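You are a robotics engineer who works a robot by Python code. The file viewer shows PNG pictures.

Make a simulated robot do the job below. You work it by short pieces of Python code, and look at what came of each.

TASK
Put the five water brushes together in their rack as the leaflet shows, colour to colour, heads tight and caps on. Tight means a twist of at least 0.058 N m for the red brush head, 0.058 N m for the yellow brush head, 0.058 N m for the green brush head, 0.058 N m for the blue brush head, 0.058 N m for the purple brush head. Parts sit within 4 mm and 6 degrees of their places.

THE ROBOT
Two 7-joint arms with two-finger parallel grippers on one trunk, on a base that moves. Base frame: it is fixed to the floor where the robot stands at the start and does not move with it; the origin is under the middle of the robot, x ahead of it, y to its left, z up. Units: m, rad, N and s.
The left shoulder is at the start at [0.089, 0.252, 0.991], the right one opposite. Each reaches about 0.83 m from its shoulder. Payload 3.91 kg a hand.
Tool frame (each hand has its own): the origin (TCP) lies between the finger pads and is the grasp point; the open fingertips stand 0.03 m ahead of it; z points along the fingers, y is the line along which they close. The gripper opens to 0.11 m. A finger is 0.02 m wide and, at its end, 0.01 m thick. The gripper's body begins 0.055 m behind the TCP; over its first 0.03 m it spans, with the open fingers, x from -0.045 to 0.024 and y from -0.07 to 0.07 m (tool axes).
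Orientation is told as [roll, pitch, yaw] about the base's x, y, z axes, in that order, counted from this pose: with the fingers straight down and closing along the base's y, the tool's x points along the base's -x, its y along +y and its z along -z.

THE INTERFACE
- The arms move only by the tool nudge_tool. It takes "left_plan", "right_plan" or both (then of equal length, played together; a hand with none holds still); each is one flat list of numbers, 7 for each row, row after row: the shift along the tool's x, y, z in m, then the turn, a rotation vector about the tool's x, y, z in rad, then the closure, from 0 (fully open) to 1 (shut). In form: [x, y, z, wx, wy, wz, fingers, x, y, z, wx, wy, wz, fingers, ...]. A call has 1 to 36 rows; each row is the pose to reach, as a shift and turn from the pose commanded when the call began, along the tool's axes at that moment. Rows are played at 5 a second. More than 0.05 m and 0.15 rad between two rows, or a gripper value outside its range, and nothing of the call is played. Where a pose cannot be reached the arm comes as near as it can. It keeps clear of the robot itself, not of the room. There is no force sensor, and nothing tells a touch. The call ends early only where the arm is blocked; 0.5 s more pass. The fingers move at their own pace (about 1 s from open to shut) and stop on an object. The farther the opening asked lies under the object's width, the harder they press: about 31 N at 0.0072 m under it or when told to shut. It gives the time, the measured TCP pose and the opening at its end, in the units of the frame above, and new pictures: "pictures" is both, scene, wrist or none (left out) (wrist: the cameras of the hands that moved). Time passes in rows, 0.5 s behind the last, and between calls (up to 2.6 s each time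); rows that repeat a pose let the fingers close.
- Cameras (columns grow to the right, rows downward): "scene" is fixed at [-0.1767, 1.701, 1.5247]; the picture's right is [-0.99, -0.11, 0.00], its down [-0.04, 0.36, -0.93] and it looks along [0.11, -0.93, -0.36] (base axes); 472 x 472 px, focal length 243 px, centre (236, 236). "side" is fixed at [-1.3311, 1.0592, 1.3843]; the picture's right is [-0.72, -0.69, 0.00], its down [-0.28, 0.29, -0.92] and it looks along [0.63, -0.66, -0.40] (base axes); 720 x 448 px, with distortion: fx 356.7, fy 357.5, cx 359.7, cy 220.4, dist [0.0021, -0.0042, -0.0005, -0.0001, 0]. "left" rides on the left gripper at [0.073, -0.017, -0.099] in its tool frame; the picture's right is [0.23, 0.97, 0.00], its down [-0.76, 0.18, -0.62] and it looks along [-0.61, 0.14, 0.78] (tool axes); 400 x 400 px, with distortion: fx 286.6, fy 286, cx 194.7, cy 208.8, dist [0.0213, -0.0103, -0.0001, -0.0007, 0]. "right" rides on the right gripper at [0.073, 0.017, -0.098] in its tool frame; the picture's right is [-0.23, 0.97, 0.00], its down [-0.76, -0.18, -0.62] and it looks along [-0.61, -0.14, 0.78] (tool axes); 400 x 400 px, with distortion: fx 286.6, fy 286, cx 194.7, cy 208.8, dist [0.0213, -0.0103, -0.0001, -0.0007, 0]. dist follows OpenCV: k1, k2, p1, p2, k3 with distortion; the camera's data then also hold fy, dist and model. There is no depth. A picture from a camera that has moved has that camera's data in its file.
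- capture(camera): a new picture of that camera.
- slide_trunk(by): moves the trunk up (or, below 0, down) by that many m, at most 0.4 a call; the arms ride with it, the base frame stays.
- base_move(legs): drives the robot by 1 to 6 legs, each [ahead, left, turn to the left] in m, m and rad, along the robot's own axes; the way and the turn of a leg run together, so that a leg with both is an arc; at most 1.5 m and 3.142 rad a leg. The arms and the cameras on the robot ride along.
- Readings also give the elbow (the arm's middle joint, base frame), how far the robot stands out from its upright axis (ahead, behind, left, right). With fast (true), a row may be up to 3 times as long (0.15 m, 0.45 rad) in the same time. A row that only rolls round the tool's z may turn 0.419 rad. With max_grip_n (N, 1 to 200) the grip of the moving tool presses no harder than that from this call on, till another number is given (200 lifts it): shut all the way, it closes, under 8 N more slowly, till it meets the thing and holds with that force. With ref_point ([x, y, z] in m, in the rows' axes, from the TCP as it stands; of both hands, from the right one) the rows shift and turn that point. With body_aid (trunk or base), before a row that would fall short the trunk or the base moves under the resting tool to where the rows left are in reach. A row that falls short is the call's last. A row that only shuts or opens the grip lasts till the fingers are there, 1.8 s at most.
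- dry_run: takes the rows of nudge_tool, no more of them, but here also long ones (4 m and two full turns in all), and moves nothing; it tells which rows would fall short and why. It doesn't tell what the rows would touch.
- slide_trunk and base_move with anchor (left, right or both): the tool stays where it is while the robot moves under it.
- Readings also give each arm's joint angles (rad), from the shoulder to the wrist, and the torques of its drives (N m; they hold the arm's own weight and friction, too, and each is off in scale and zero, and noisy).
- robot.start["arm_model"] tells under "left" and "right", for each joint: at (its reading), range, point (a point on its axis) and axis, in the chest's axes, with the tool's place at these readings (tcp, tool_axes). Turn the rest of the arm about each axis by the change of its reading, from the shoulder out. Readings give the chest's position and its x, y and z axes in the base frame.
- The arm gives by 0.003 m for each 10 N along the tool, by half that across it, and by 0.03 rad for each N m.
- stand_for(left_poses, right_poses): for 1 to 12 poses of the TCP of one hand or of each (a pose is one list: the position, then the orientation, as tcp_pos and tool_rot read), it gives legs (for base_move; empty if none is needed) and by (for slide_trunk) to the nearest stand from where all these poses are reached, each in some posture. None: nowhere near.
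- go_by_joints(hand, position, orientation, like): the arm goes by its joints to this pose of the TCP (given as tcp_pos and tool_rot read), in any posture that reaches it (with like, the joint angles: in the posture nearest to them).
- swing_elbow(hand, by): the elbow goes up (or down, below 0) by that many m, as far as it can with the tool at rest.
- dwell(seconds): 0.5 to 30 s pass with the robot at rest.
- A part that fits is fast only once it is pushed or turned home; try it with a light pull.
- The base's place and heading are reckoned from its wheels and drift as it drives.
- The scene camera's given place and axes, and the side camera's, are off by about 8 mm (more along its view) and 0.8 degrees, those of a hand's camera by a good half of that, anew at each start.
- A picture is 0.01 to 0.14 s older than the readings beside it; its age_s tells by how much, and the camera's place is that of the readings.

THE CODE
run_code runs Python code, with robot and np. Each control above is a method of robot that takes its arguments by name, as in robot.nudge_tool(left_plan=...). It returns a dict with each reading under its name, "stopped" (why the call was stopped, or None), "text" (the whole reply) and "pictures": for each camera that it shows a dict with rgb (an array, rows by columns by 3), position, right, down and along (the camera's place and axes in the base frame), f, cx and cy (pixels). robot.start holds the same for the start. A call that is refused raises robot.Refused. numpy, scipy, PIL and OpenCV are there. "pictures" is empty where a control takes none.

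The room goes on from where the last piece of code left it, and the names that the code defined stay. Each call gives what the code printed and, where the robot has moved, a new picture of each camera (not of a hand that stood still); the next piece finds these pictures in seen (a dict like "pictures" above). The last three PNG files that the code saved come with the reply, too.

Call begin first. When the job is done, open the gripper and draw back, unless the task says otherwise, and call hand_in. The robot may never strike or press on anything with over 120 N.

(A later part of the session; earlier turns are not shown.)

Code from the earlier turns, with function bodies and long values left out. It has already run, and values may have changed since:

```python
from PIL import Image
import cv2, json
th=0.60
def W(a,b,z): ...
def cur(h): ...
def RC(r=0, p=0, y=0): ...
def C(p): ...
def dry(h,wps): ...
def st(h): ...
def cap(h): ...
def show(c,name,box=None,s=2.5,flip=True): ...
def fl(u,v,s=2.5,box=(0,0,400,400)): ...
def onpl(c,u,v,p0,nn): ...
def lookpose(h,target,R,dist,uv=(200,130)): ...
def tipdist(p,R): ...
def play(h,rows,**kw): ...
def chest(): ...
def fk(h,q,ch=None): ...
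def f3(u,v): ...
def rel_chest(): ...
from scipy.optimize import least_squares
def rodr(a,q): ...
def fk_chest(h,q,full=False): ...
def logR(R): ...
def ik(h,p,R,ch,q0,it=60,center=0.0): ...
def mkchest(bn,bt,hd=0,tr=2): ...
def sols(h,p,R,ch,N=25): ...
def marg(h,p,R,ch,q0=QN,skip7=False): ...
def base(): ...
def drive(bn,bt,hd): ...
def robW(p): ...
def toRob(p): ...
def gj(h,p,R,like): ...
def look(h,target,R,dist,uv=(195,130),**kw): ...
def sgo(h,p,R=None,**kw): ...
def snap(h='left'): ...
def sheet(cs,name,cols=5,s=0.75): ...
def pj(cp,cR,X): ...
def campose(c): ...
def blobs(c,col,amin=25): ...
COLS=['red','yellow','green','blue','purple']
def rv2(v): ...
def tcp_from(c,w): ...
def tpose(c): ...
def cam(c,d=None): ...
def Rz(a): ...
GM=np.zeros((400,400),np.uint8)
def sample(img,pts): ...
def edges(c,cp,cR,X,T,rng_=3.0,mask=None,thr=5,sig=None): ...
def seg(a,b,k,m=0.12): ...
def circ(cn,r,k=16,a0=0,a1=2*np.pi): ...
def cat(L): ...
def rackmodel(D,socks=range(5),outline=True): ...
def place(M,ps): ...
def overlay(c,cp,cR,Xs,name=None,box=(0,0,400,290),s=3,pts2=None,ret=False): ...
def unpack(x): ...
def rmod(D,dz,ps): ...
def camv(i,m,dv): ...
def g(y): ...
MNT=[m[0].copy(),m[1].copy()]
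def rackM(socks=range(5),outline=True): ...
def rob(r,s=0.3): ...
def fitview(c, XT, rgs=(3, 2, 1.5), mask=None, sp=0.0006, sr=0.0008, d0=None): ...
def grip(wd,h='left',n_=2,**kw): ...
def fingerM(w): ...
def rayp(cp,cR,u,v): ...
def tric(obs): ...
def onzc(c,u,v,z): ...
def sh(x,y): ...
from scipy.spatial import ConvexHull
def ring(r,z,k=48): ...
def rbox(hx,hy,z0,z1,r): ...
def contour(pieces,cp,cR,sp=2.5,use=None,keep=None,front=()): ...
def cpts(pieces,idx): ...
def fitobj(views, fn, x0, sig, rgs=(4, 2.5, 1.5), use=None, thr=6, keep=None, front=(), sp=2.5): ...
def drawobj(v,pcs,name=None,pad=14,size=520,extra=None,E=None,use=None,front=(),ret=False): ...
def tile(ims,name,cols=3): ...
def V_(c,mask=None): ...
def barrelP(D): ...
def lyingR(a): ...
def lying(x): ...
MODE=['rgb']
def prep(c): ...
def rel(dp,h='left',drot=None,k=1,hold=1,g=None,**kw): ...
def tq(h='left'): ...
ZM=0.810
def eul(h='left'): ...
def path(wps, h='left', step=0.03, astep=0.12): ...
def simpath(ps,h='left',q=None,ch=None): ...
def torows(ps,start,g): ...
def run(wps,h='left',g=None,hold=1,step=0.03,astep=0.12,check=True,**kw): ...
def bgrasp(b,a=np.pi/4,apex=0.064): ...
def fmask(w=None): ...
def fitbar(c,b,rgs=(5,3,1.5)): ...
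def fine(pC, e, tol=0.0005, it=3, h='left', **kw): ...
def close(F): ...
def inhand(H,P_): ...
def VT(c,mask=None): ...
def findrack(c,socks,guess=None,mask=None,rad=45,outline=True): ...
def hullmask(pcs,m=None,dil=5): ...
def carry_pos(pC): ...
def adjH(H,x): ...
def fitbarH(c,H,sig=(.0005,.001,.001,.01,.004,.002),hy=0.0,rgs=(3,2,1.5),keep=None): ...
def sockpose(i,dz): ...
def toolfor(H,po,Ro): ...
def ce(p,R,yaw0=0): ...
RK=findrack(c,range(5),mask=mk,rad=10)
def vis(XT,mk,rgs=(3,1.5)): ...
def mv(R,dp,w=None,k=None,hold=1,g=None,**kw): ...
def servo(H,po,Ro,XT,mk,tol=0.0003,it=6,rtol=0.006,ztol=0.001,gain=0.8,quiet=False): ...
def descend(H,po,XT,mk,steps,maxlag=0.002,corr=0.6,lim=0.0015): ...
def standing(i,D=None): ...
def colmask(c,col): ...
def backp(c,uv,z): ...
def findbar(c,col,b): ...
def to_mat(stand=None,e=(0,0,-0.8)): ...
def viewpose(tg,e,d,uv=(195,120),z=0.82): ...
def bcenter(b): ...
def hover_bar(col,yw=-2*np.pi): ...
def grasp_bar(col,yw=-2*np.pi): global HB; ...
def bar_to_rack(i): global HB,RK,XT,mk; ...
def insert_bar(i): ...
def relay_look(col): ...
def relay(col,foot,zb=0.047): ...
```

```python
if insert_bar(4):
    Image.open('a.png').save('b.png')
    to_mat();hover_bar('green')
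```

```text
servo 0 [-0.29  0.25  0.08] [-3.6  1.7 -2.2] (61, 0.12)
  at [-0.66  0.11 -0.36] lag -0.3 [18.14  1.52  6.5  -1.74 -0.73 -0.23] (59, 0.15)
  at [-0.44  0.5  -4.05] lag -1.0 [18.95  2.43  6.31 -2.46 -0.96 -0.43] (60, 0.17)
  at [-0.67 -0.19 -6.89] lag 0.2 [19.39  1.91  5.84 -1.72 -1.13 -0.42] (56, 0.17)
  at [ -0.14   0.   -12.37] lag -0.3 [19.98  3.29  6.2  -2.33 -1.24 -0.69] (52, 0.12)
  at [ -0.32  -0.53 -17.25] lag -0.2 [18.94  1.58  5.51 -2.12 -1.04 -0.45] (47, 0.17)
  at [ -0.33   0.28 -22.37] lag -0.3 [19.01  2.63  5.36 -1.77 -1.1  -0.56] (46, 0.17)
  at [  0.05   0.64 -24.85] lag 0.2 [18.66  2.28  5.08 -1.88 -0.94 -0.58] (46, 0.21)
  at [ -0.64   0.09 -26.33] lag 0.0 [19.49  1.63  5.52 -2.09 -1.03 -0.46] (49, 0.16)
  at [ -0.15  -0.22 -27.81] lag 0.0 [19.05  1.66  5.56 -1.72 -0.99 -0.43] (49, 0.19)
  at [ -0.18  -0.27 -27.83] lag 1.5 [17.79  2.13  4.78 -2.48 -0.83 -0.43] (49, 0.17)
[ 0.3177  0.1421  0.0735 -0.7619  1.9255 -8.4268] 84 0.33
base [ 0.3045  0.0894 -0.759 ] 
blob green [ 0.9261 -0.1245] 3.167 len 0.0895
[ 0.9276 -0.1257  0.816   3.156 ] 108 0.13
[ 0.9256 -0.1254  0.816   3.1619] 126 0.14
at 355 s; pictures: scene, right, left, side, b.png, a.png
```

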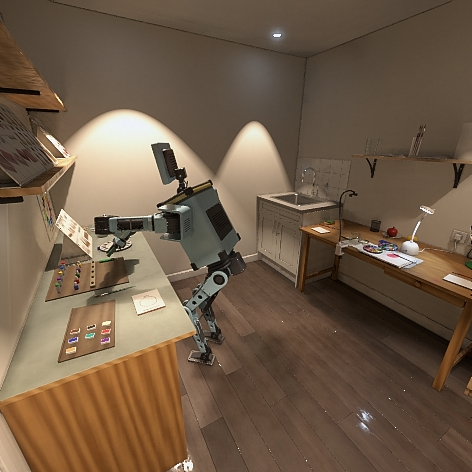

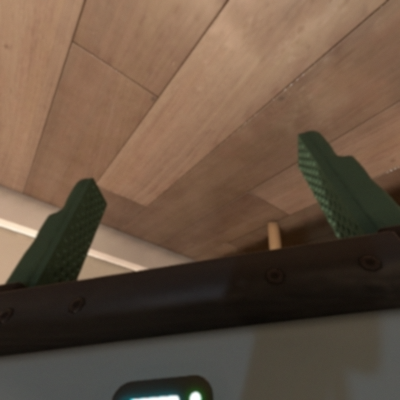

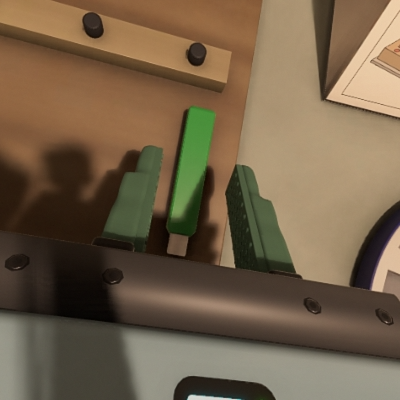

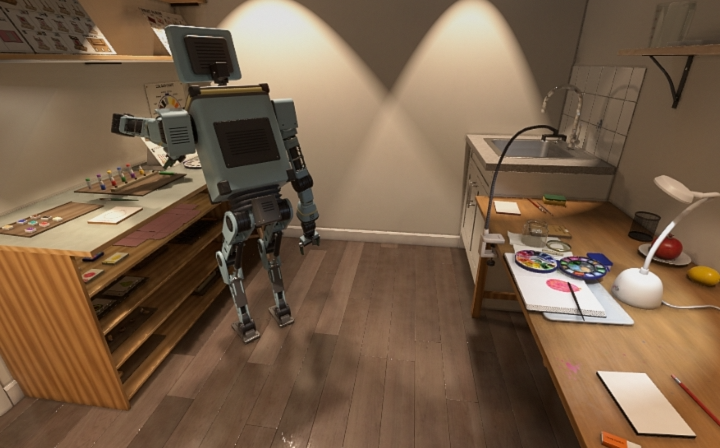

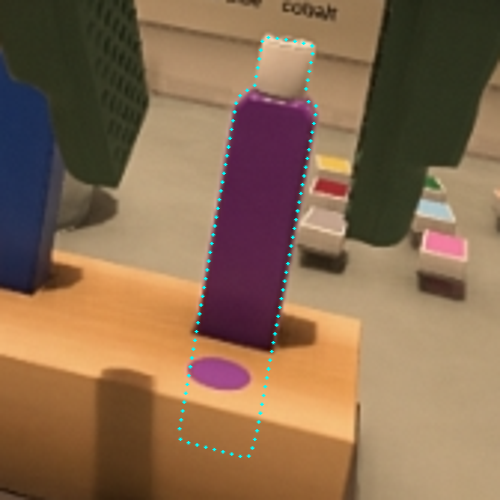

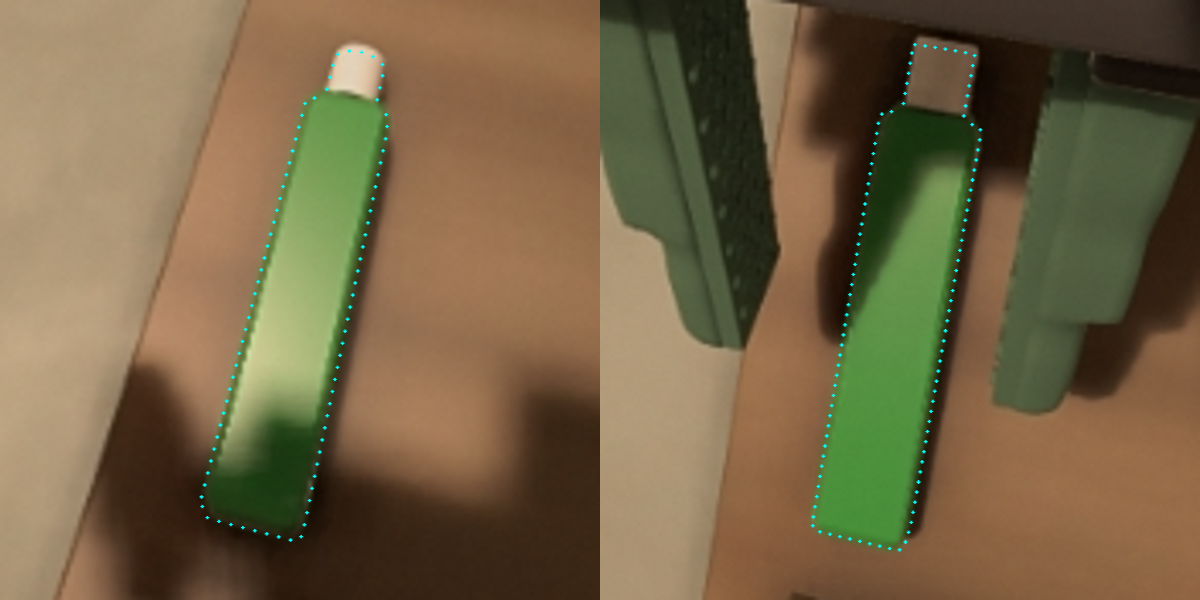

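```python
grasp_bar('green');bar_to_rack(2);Image.open('a.png').save('b.png')
insert_bar(2)
```

```text
w 0.0181 HB [37.4222  0.     70.5831] [-0.7096  0.     -0.7046]
base [ 0.2088 -0.4506 -0.754 ] 
dots ['red', 'yellow', 'green', 'blue'] [ 0.7523 -0.6709  0.8399 -0.005 ]
rack [ 0.7525 -0.6708  0.8397 -0.0047] 107 0.07
inhand [ 0.02 -0.22 -0.12  0.46  0.12 -0.33  0.    0.  ] 94 0.23 [0.18 0.1  0.15 1.95 1.99 1.99 0.   0.  ]
dots ['yellow', 'green', 'blue'] [ 0.7517 -0.6709  0.8397  0.0121]
rack [ 0.7513 -0.6714  0.8399 -0.0021] 70 0.12
  servo [-0.15  0.52  0.22] [-2.7 -1.2 -1.3] (68, 0.14)
  servo [-0.29  0.54 -0.81] [ 3.7 -0.4  5.8] (67, 0.12)
  at [-0.03 -0.23  0.22] lag -0.6 [16.15 -0.33  6.67  0.26 -0.66 -0.37] (59, 0.13)
  at [ 0.03 -0.19 -1.99] lag 0.2 [16.49 -0.04  6.78 -0.34 -0.64 -0.34] (64, 0.15)
  at [-0.13 -0.23 -6.45] lag -0.3 [16.03 -0.57  6.67  0.23 -0.68 -0.39] (61, 0.15)
  at [ -0.36   0.18 -11.83] lag -0.7 [16.3  -0.09  6.34  0.25 -0.68 -0.47] (54, 0.15)
  at [ -0.12   0.02 -16.67] lag -0.5 [16.07 -0.51  6.82 -0.29 -0.68 -0.36] (46, 0.12)
  at [ -0.02   0.04 -21.97] lag -0.8 [16.45 -0.1   6.42  0.25 -0.69 -0.38] (49, 0.14)
  at [ -0.2    0.03 -24.73] lag -0.5 [16.64  0.13  6.85  0.41 -0.59 -0.45] (49, 0.15)
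  at [ -0.3    0.05 -26.23] lag -0.0 [16.41 -0.4   6.68  0.23 -0.71 -0.45] (51, 0.11)
  at [ -0.04  -0.04 -27.5 ] lag 0.2 [16.75 -0.01  6.53  0.   -0.58 -0.42] (48, 0.13)
  at [  0.26  -0.05 -28.81] lag 0.4 [16.48 -0.38  6.44  0.1  -0.65 -0.36] (51, 0.15)
  at [ -0.14  -0.01 -28.78] lag 1.9 [15.85 -0.05  5.91  0.63 -0.38 -0.16] (51, 0.14)
[ 0.1538 -0.1181  0.3248 -2.9355  1.033  -4.2766] 81 0.19
at 389 s; pictures: scene, right, left, side, b.png, a.png
```

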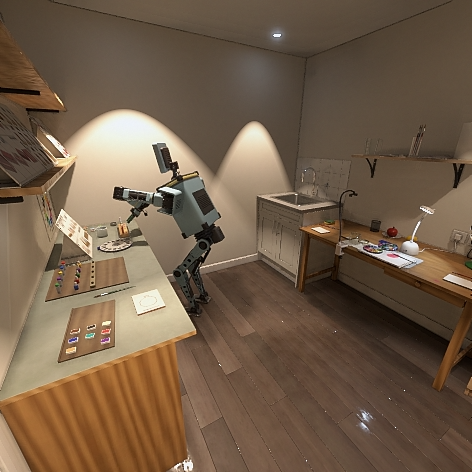

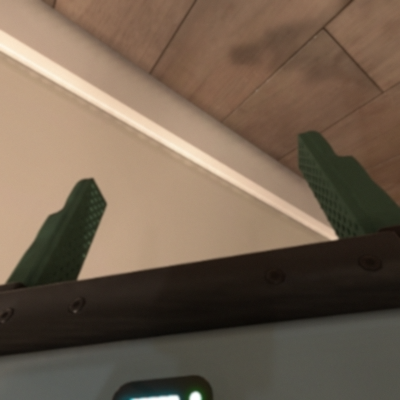

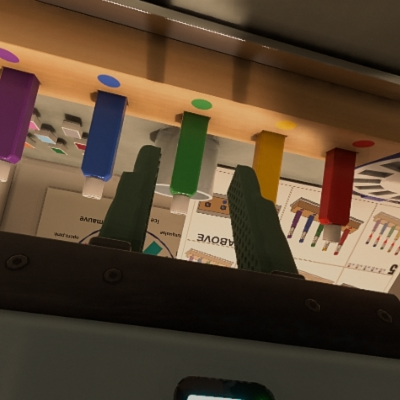

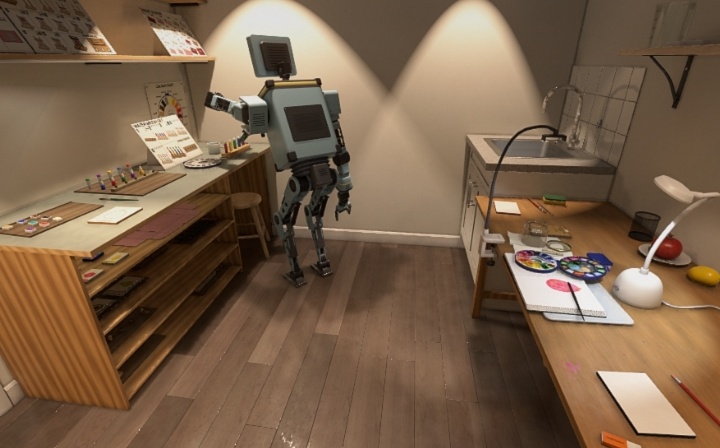

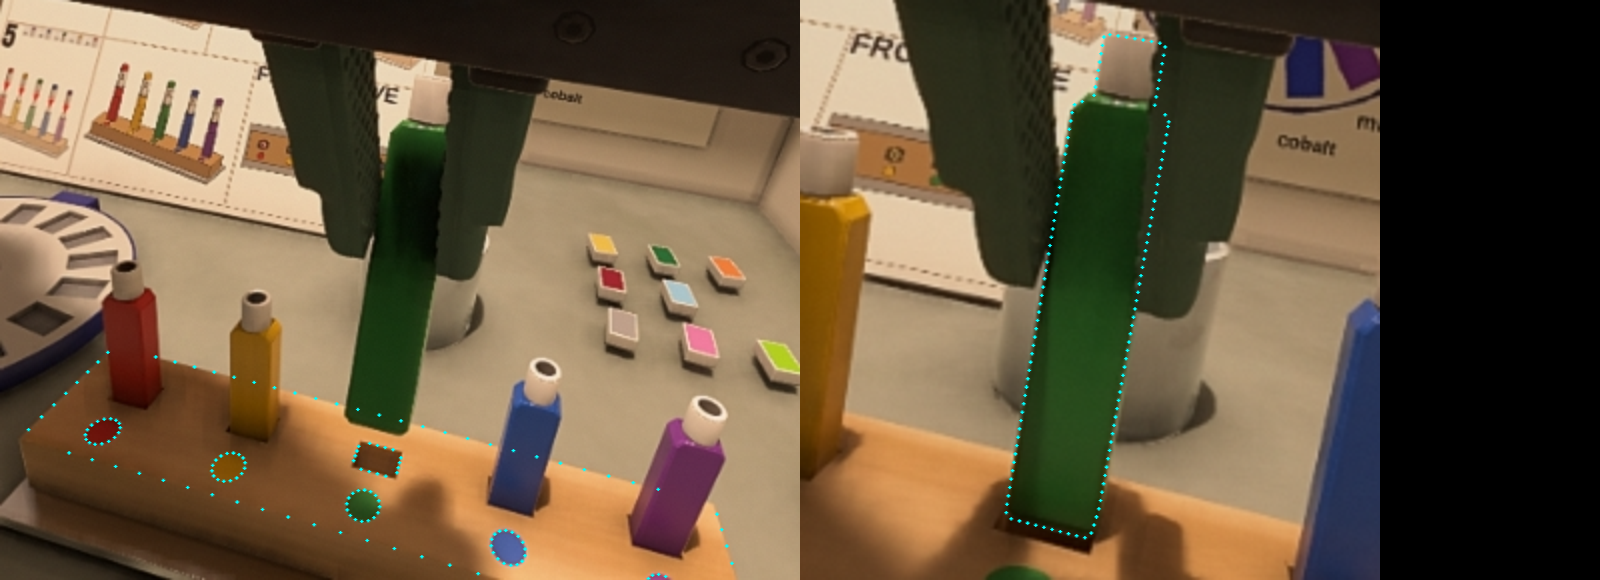

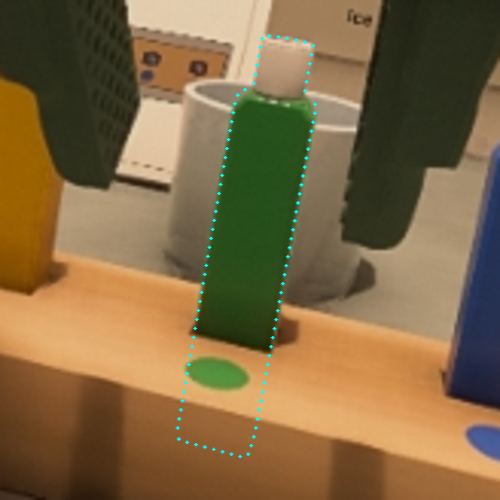

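```python
p=C(cur('left')[0]);run([((p[0],p[1],1.05),None)],g=0.0)
R=RC(0,-0.72,0);pv=lookpose('left',W(1.085,-0.56,1.0),R,0.27,(195,150));print(C(pv),tipdist(pv,R))
run([(C(pv),(0,-0.72,0))]);c=snap();show(c,'a.png',(40,40,360,270),4)
R=RC(0,-0.45,0);pv=lookpose('left',W(1.02,-0.40,0.87),R,0.28,(195,130));print(C(pv),tipdist(pv,R))
run([(C(pv),(0,-0.45,0))]);c=snap();show(c,'b.png',(40,20,360,250),4)
NV_=[]
run([((0.72,-0.6,1.05),(0,0,0))])
for e,tt in[((0,0,0),-0.61),((0,0,0),-0.73),((0,0,-np.pi),-0.73),((0,0,-np.pi),-0.61)]:
    pv,_=viewpose((RK[0],tt),e,0.19,(195,140),z=0.911);run([(pv,None),(None,e)]);NV_.append(snap())
sheet(NV_,'c.png',2,1.6)
```

```text
[ 0.9554 -0.5706  1.0766] 0.12120251137061994
[ 0.9189 -0.4078  0.9987] 0.12159034374246253
at 405 s; pictures: scene, left, side, a.png, b.png, c.png
```

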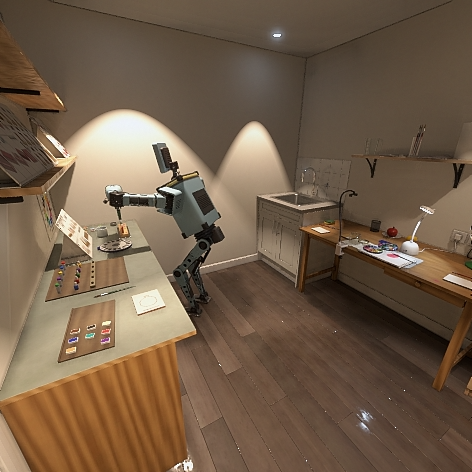

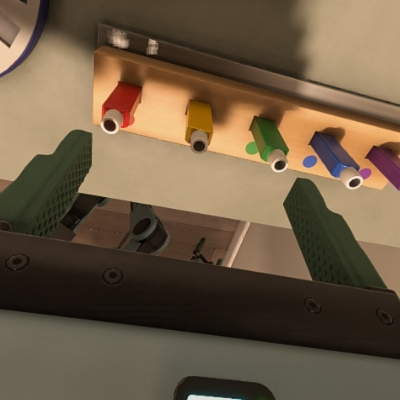

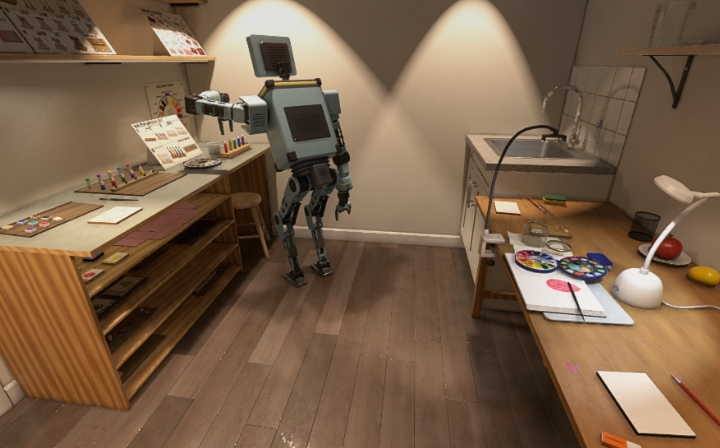

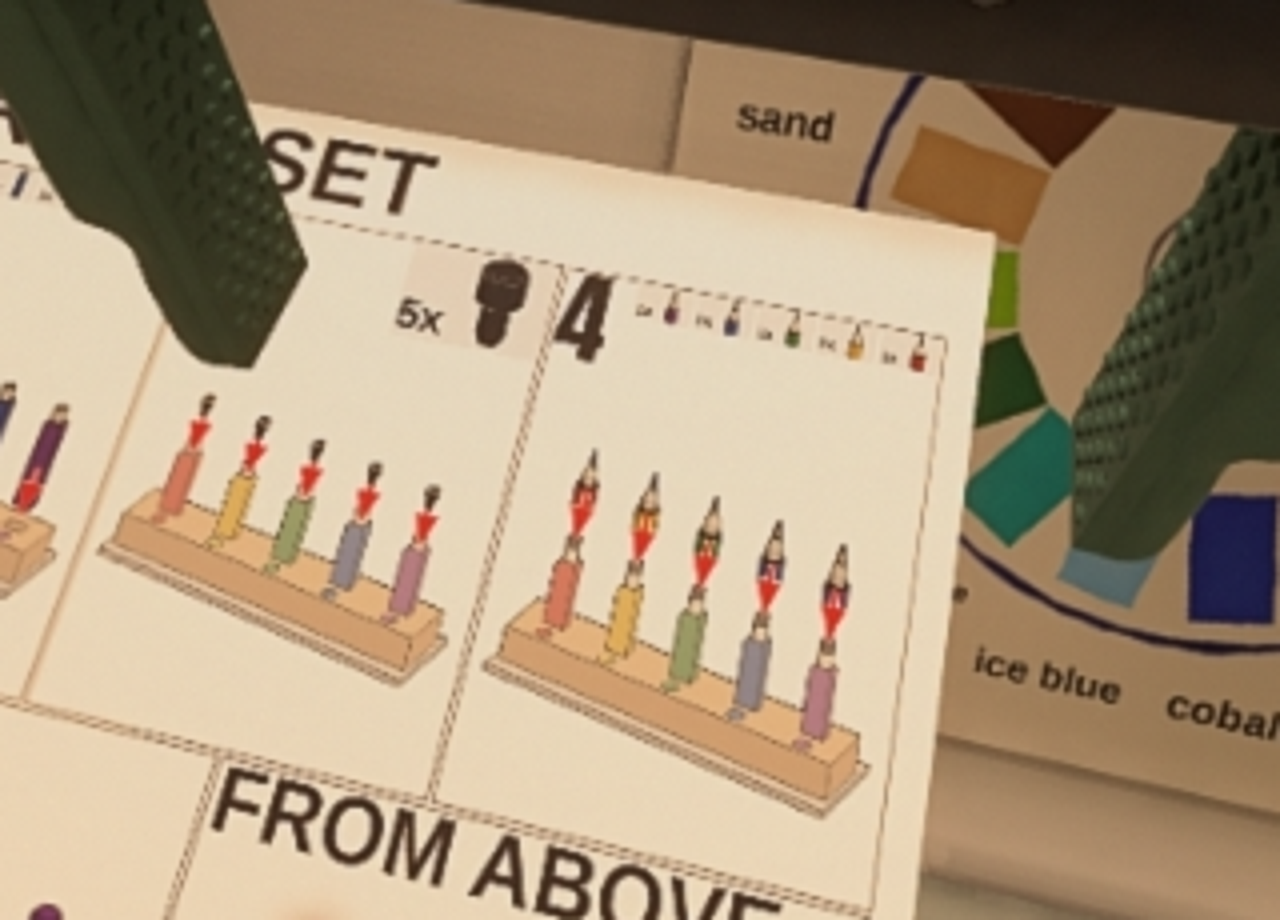

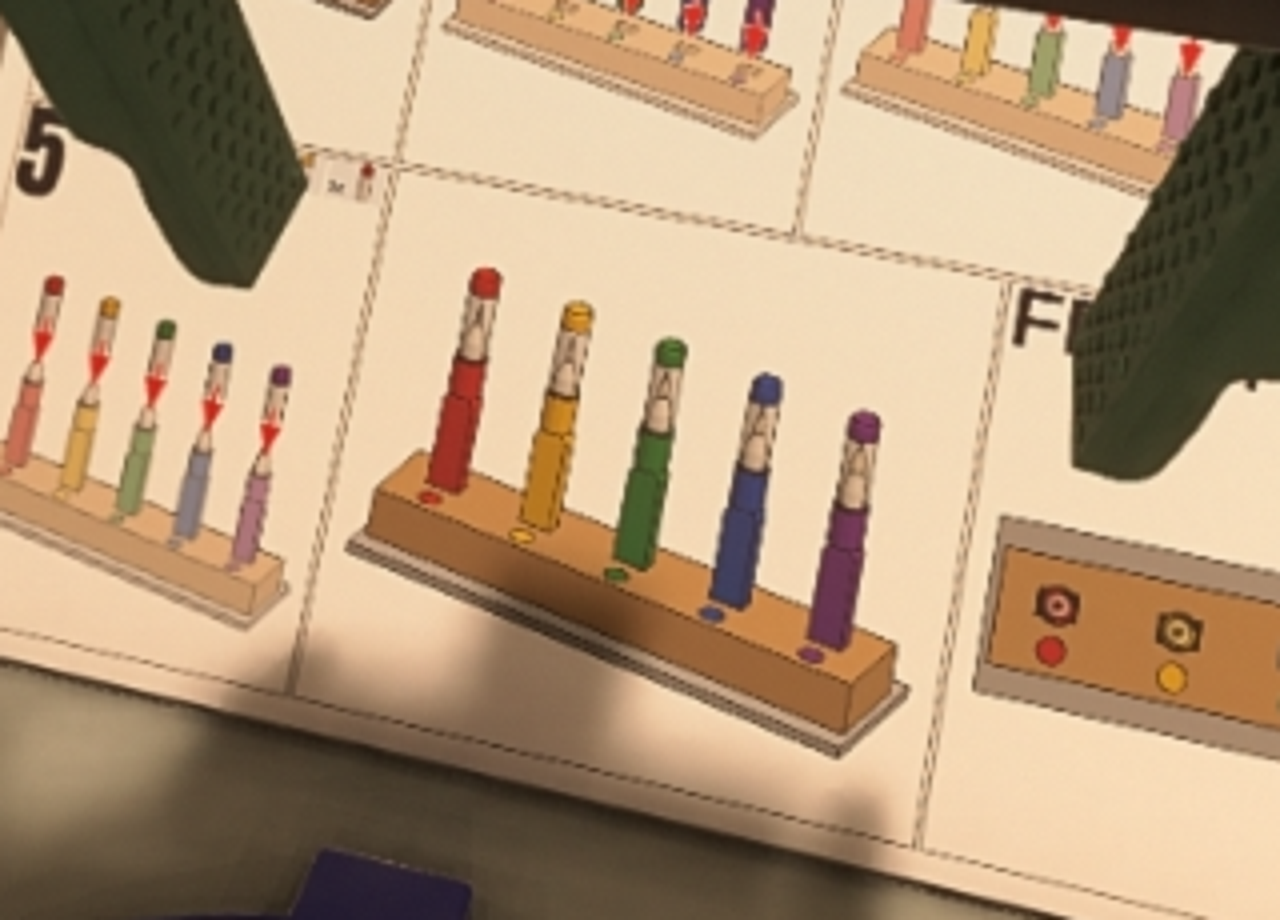

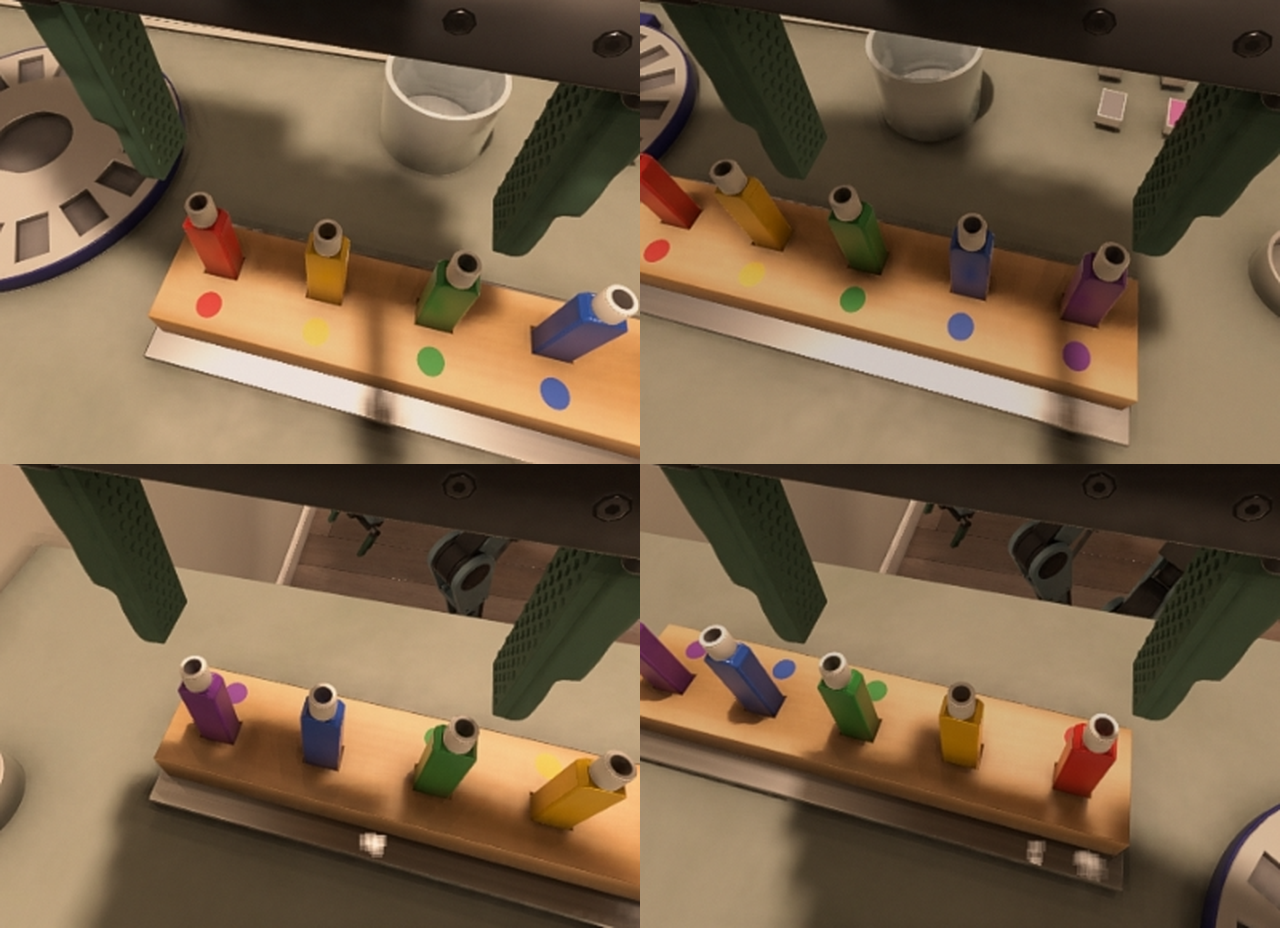

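```python
def rk2w(L): return W(*RK[:3])+np.array(L)@Rz(th+RK[3]).T
def w2rk(p): return (np.array(p)-W(*RK[:3]))@Rz(th+RK[3])
def occl(cp,cR,top=0.075,m=None,skip=()):
    k=np.zeros((400,400),np.uint8)
    for i in range(5):
        if i in skip: continue
        V=rk2w(np.array([[x,(2-i)*0.06+y,z] for x in(-.009,.009) for y in(-.0105,.0105) for z in(0,top)]))
        if (((V-cp)@cR)[:,2]<0.02).any():continue
        uv=np.clip(pj(cp,cR,V),-3000,3000);cv2.fillConvexPoly(k,np.round(uv[ConvexHull(uv).vertices]).astype(np.int32),1)
    return (fmask() if m is None else m)|cv2.dilate(k,np.ones((3,3),np.uint8))
def rview(c,m=None,top=0.075,rgs=(3,1.5)):
    MODE[0]='rgb';m=fmask() if m is None else m
    p,R,d,q_=fitview(c,place(rackM([]),RK),rgs,occl(*cam(c),top,m));c['vp']=(p,R);c['vq']=q_;c['vd']=d
    return (c,p+R@MNT[0],R@MNT[1],m)
def fitcirc(vs,X0,r0,sig=(.002,.002,.002,.001),rgs=(2.5,1.5,1.2),k=28):
    MODE[0]='rgb';x0=np.r_[X0,r0];sig=np.array(sig);fr=np.where(sig>0)[0];x=x0.copy()
    for rg in rgs:
        X,T=circ(x[:3],x[3],k);E=[edges(v[0],v[1],v[2],X,T,rg,v[3],thr=10) for v in vs]
        def raw(xx):
            X=circ(xx[:3],xx[3],k)[0];return np.concatenate([((pj(v[1],v[2],X[ok])-e[ok])*nr[ok]).sum(1) for v,(e,nr,ok) in zip(vs,E) if ok.any()])
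        def f(y):
            xx=x0.copy();xx[fr]+=y*sig[fr];return np.r_[rob(raw(xx),0.3 if rg<2 else 0.8),y]
        s=least_squares(f,(x-x0)[fr]/sig[fr]);x=x0.copy();x[fr]+=s.x*sig[fr]
    r=raw(x);return x,(len(r),round(float(np.median(np.abs(r))),2))
vs=[rview(c) for c in NV_];print([(c['vq'],np.round(c['vd'][:3]*1000,1)) for c in NV_])
NECK={}
for i in range(5):
    x,q_=fitcirc(vs,rk2w([0,(2-i)*0.06,0.072]),0.0037);NECK[i]=w2rk(x[:3]);print(COLS[i],np.round((NECK[i]-[0,(2-i)*0.06,0])*1000,2),round(x[3]*1000,2),q_)
ims=[]
for v in vs[:3]:
    uv=pj(v[1],v[2],rk2w(NECK[2]))[0].astype(int);ims.append(overlay(v[0],v[1],v[2],[circ(rk2w(NECK[2]),x[3],24)[0],circ(rk2w(NECK[2]),0.006,24)[0]],box=(uv[0]-25,uv[1]-32,uv[0]+25,uv[1]+18),s=9))
tile(ims,'a.png')
```

```text
[((100, 0.09), array([-1.7, -1.1, -0.2])), ((114, 0.11), array([-0.7, -0.9,  0.7])), ((53, 0.25), array([-0.5, -0.9,  0.3])), ((54, 0.15), array([-0.7, -1.3,  0.3]))]
red [ 0.56  0.02 72.  ] 3.93 (56, 0.06)
yellow [ 0.54 -0.36 72.2 ] 3.92 (112, 0.08)
green [ 0.1  -0.24 72.39] 3.9 (112, 0.1)
blue [-0.4  -0.24 72.41] 3.89 (108, 0.13)
purple [-0.03 -0.25 72.58] 3.91 (56, 0.13)
at 405 s; pictures: a.png
```

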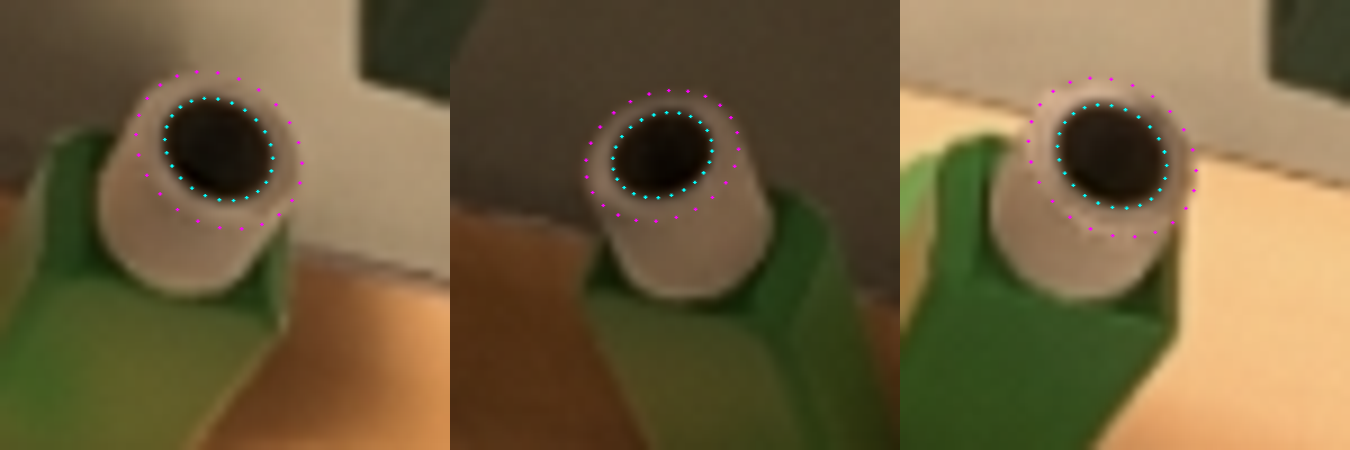

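```python
to_mat()
PV=[]
for e,tg,d in[((0,0,0),(0.965,0.02),0.25),((0,-0.35,0),(0.965,0.09),0.17),((0,0,-1.57),(0.965,0.09),0.17),((0,0,-np.pi),(0.965,0.06),0.19)]:
    pv,_=viewpose(tg,e,d,(195,140),z=0.826);print(pv)
    p0=C(cur('left')[0]);zz=max(pv[2],0.93)
    run([((p0[0],p0[1],max(p0[2],0.93)),None),((pv[0],pv[1],zz),(0,0,eul()[2])),(None,(0,0,e[2])),(pv,e)],g=0.0);PV.append(snap())
sheet(PV,'a.png',2,2)
```

```text
base [ 0.2873  0.0913 -0.735 ] 
[0.9342 0.0132 0.9549]
[0.9477 0.0911 0.8798]
[0.9661 0.0878 0.8824]
[0.9711 0.0609 0.9005]
at 423 s; pictures: scene, right, left, side, a.png
```

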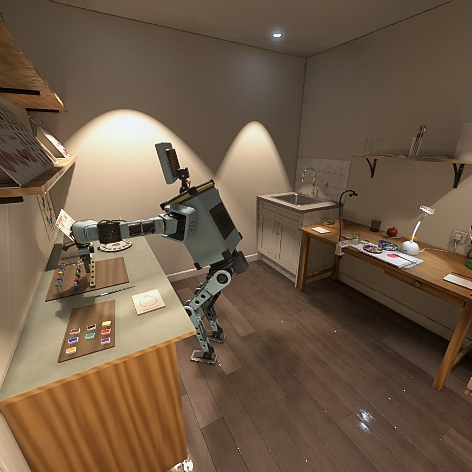

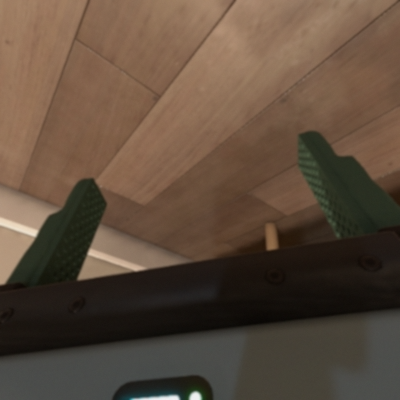

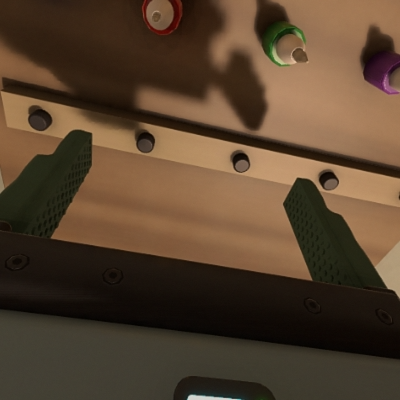

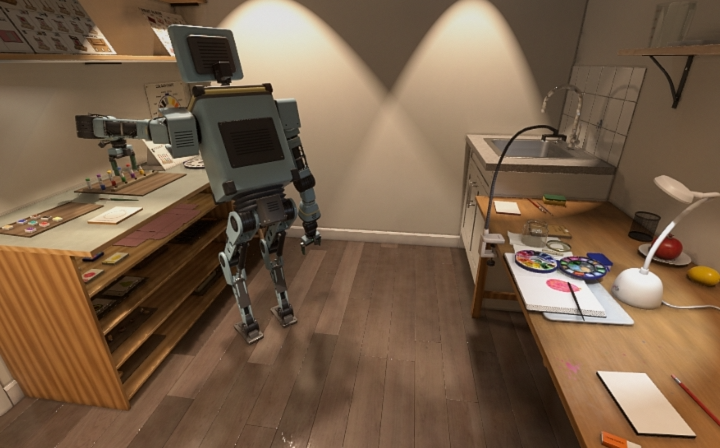

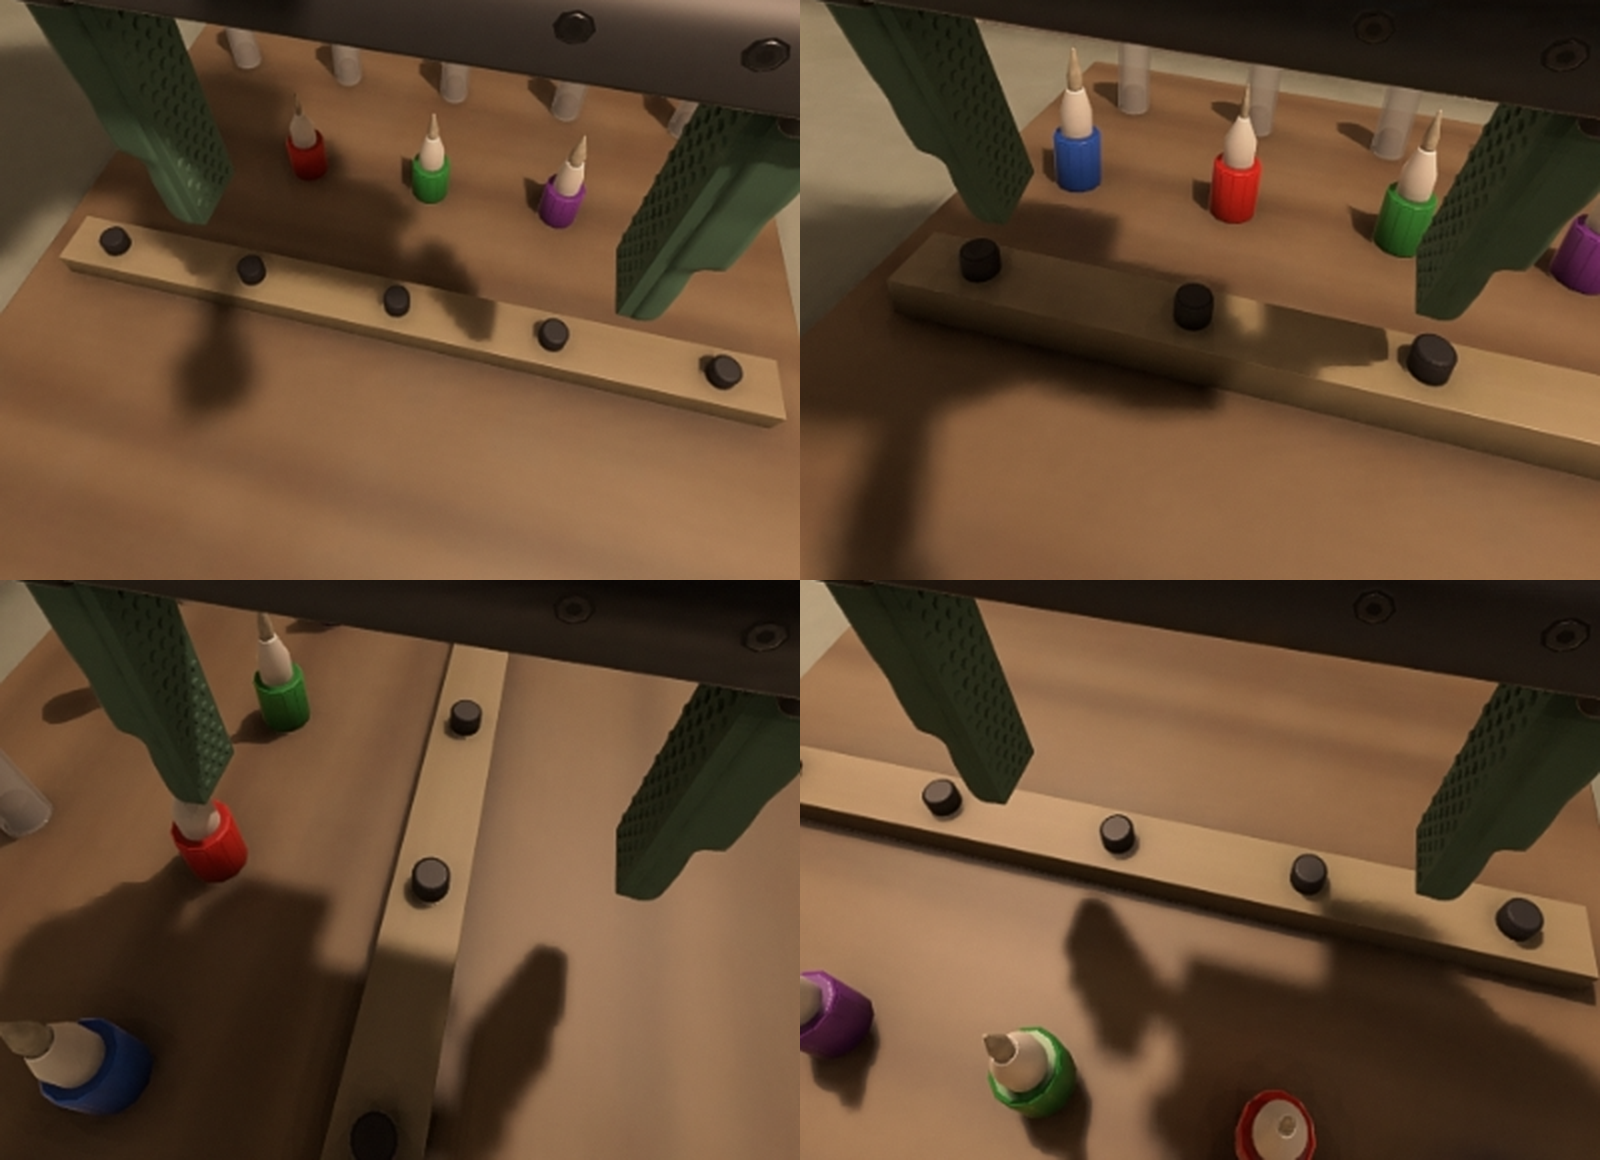

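```python
MV=PV
def lathe(prof,k=36): return np.concatenate([ring(r,z,k) for r,z in prof])
def plugP(r,h_,b=0.001): return [lathe([(r-b*0.6,0),(r,b*0.6),(r,h_-b),(r-0.3*b,h_-0.3*b),(r-b,h_)])]
for nm,pts in [('plug1',[(113,237),(978,252),(1522,915)]),('plug2',[(251,266),(1194,297),(431,873),(1309,869)]),('plug3',[(397,296),(1434,349),(466,711),(1118,828)]),('strip c1',[(87,217),(931,235),(1594,975)]),('strip c2',[(60,257),(889,284),(1586,907)]),('red tip',[(298,95),(1248,84)]),('green tip',[(435,114),(1440,110)])]:
    p,e=tric([sh(*q) for q in pts]);print(nm,C(p),e)
MODE[0]='rgb';vs=[V_(c,GM) for c in PV];ims=[]
for g0 in [(0.9635,0.0925),(0.9635,0.0245)]:
    p,e=tric([sh(*q) for q in ([(251,266),(1194,297),(431,873),(1309,869)] if g0[1]>0.05 else [(397,296),(1434,349),(466,711),(1118,828)])]);p=C(p)
    fn=lambda x:[V+W(x[0],x[1],x[2]) for V in plugP(x[3],x[4],x[5])]
    x,inf=fitobj(vs,fn,[p[0],p[1],p[2]-0.008,0.005,0.008,0.001],[.002,.002,.002,.001,.002,.0005],rgs=(2.5,1.5,1.2),sp=1.5);print(x*1000,inf['n'],inf['med'],inf['sd'])
ims=[drawobj(v,fn(x),size=380,pad=8) for v in vs];tile(ims,'a.png',4)
show(PV[1],'b.png',(60,150,300,280),6)
```

```text
plug1 [0.9574 0.1593 0.8296] [0.4, 0.3, 0.5]
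plug2 [0.9582 0.0907 0.8305] [0.7, 0.6, 0.6, 0.4]
plug3 [0.9591 0.0232 0.8309] [0.5, 0.5, 0.6, 0.2]
strip c1 [0.968  0.1835 0.8217] [0.4, 0.7, 1.0]
strip c2 [0.9453 0.1833 0.8212] [0.3, 0.8, 0.5]
red tip [1.0328 0.0914 0.8664] [0.8, 0.8]
green tip [1.0342 0.0238 0.8685] [0.4, 0.4]
[958.3686  91.0516 822.407    5.879    8.5321   0.9836] 165 0.27 [0.09 0.08 0.32 0.08 0.62 0.45]
[959.2131  23.0779 822.2197   5.8244   8.8578   0.9051] 162 0.36 [0.11 0.09 0.32 0.08 0.6  0.44]
at 423 s; pictures: a.png, b.png
```

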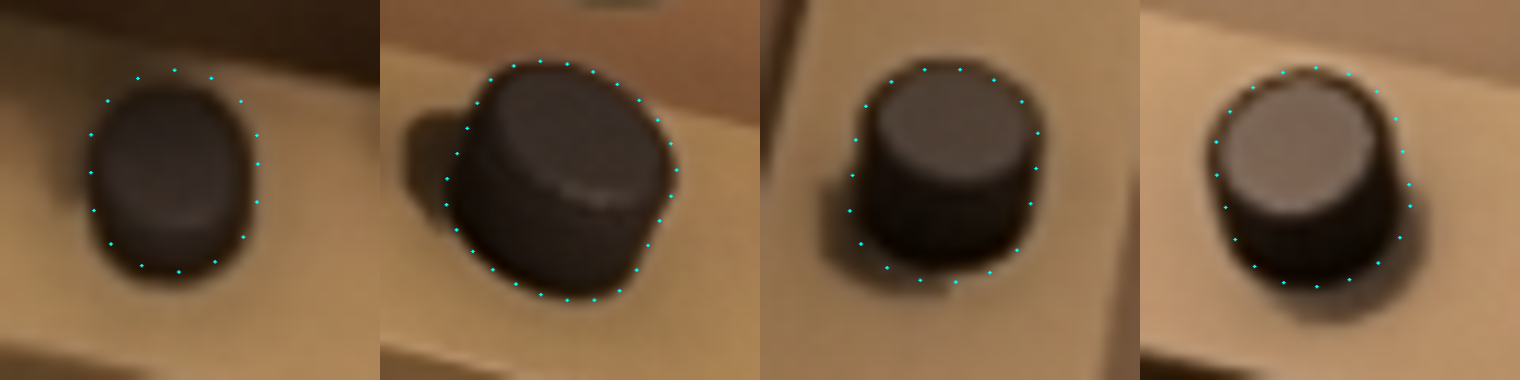

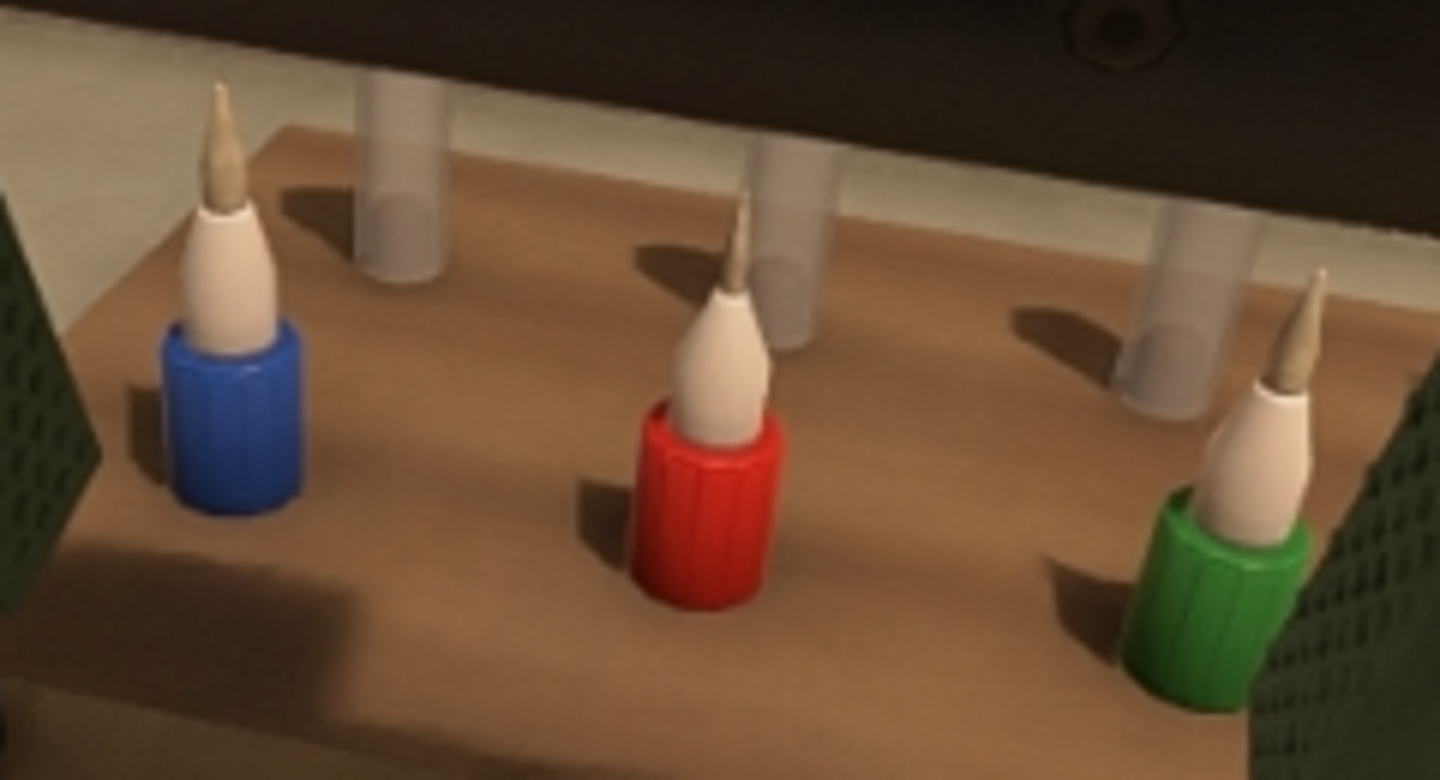

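```python
HD=np.array([0.0093,0.024,0.0062,0.010,0.020,0.003])
def headP(D): return [lathe([(D[0]-0.0008,0),(D[0],0.0008),(D[0],D[1]-0.0008),(D[0]-0.0008,D[1])]),lathe([(D[2],D[1]),(D[2],D[1]+D[3]),(D[5],D[1]+D[4])])]
fn=lambda x:[V+W(x[0],x[1],x[2]) for V in headP(x[3:9])]
MODE[0]='chroma'
x,inf=fitobj(vs,fn,np.r_[1.034,0.0235,ZM,HD],[.002,.002,.001,.001,.003,.001,.003,.003,.001],rgs=(3,2,1.5),sp=2);print('green',x*1000,inf['n'],inf['med'],inf['sd'])
ims=[drawobj(v,fn(x),size=380,pad=8) for v in vs]
for k in range(4):
    xr,inf=fitobj([vs[k]],fn,np.r_[1.033,0.091,x[2:]],[.002,.002,0,0,0,0,0,0,0],rgs=(3,2,1.5),sp=2,use=[0]);print('red',k,xr[:2]*1000,inf['n'],inf['med'])
    ims.append(drawobj(vs[k],fn(xr),size=380,pad=8))
tile(ims,'a.png',4)
```

```text
green [1034.7453   23.5785  808.6345    9.464    23.5542    6.3876   10.4486   19.859     3.0244] 190 0.41 [0.07 0.1  0.24 0.07 0.61 0.26 1.3  0.9  0.45]
red 0 [1032.5282   91.7297] 28 0.29
red 1 [1033.2378   91.866 ] 41 0.18
red 2 [1033.5909   91.3957] 46 0.18
red 3 [1034.4638   90.5807] 35 0.31
at 423 s; pictures: a.png
```

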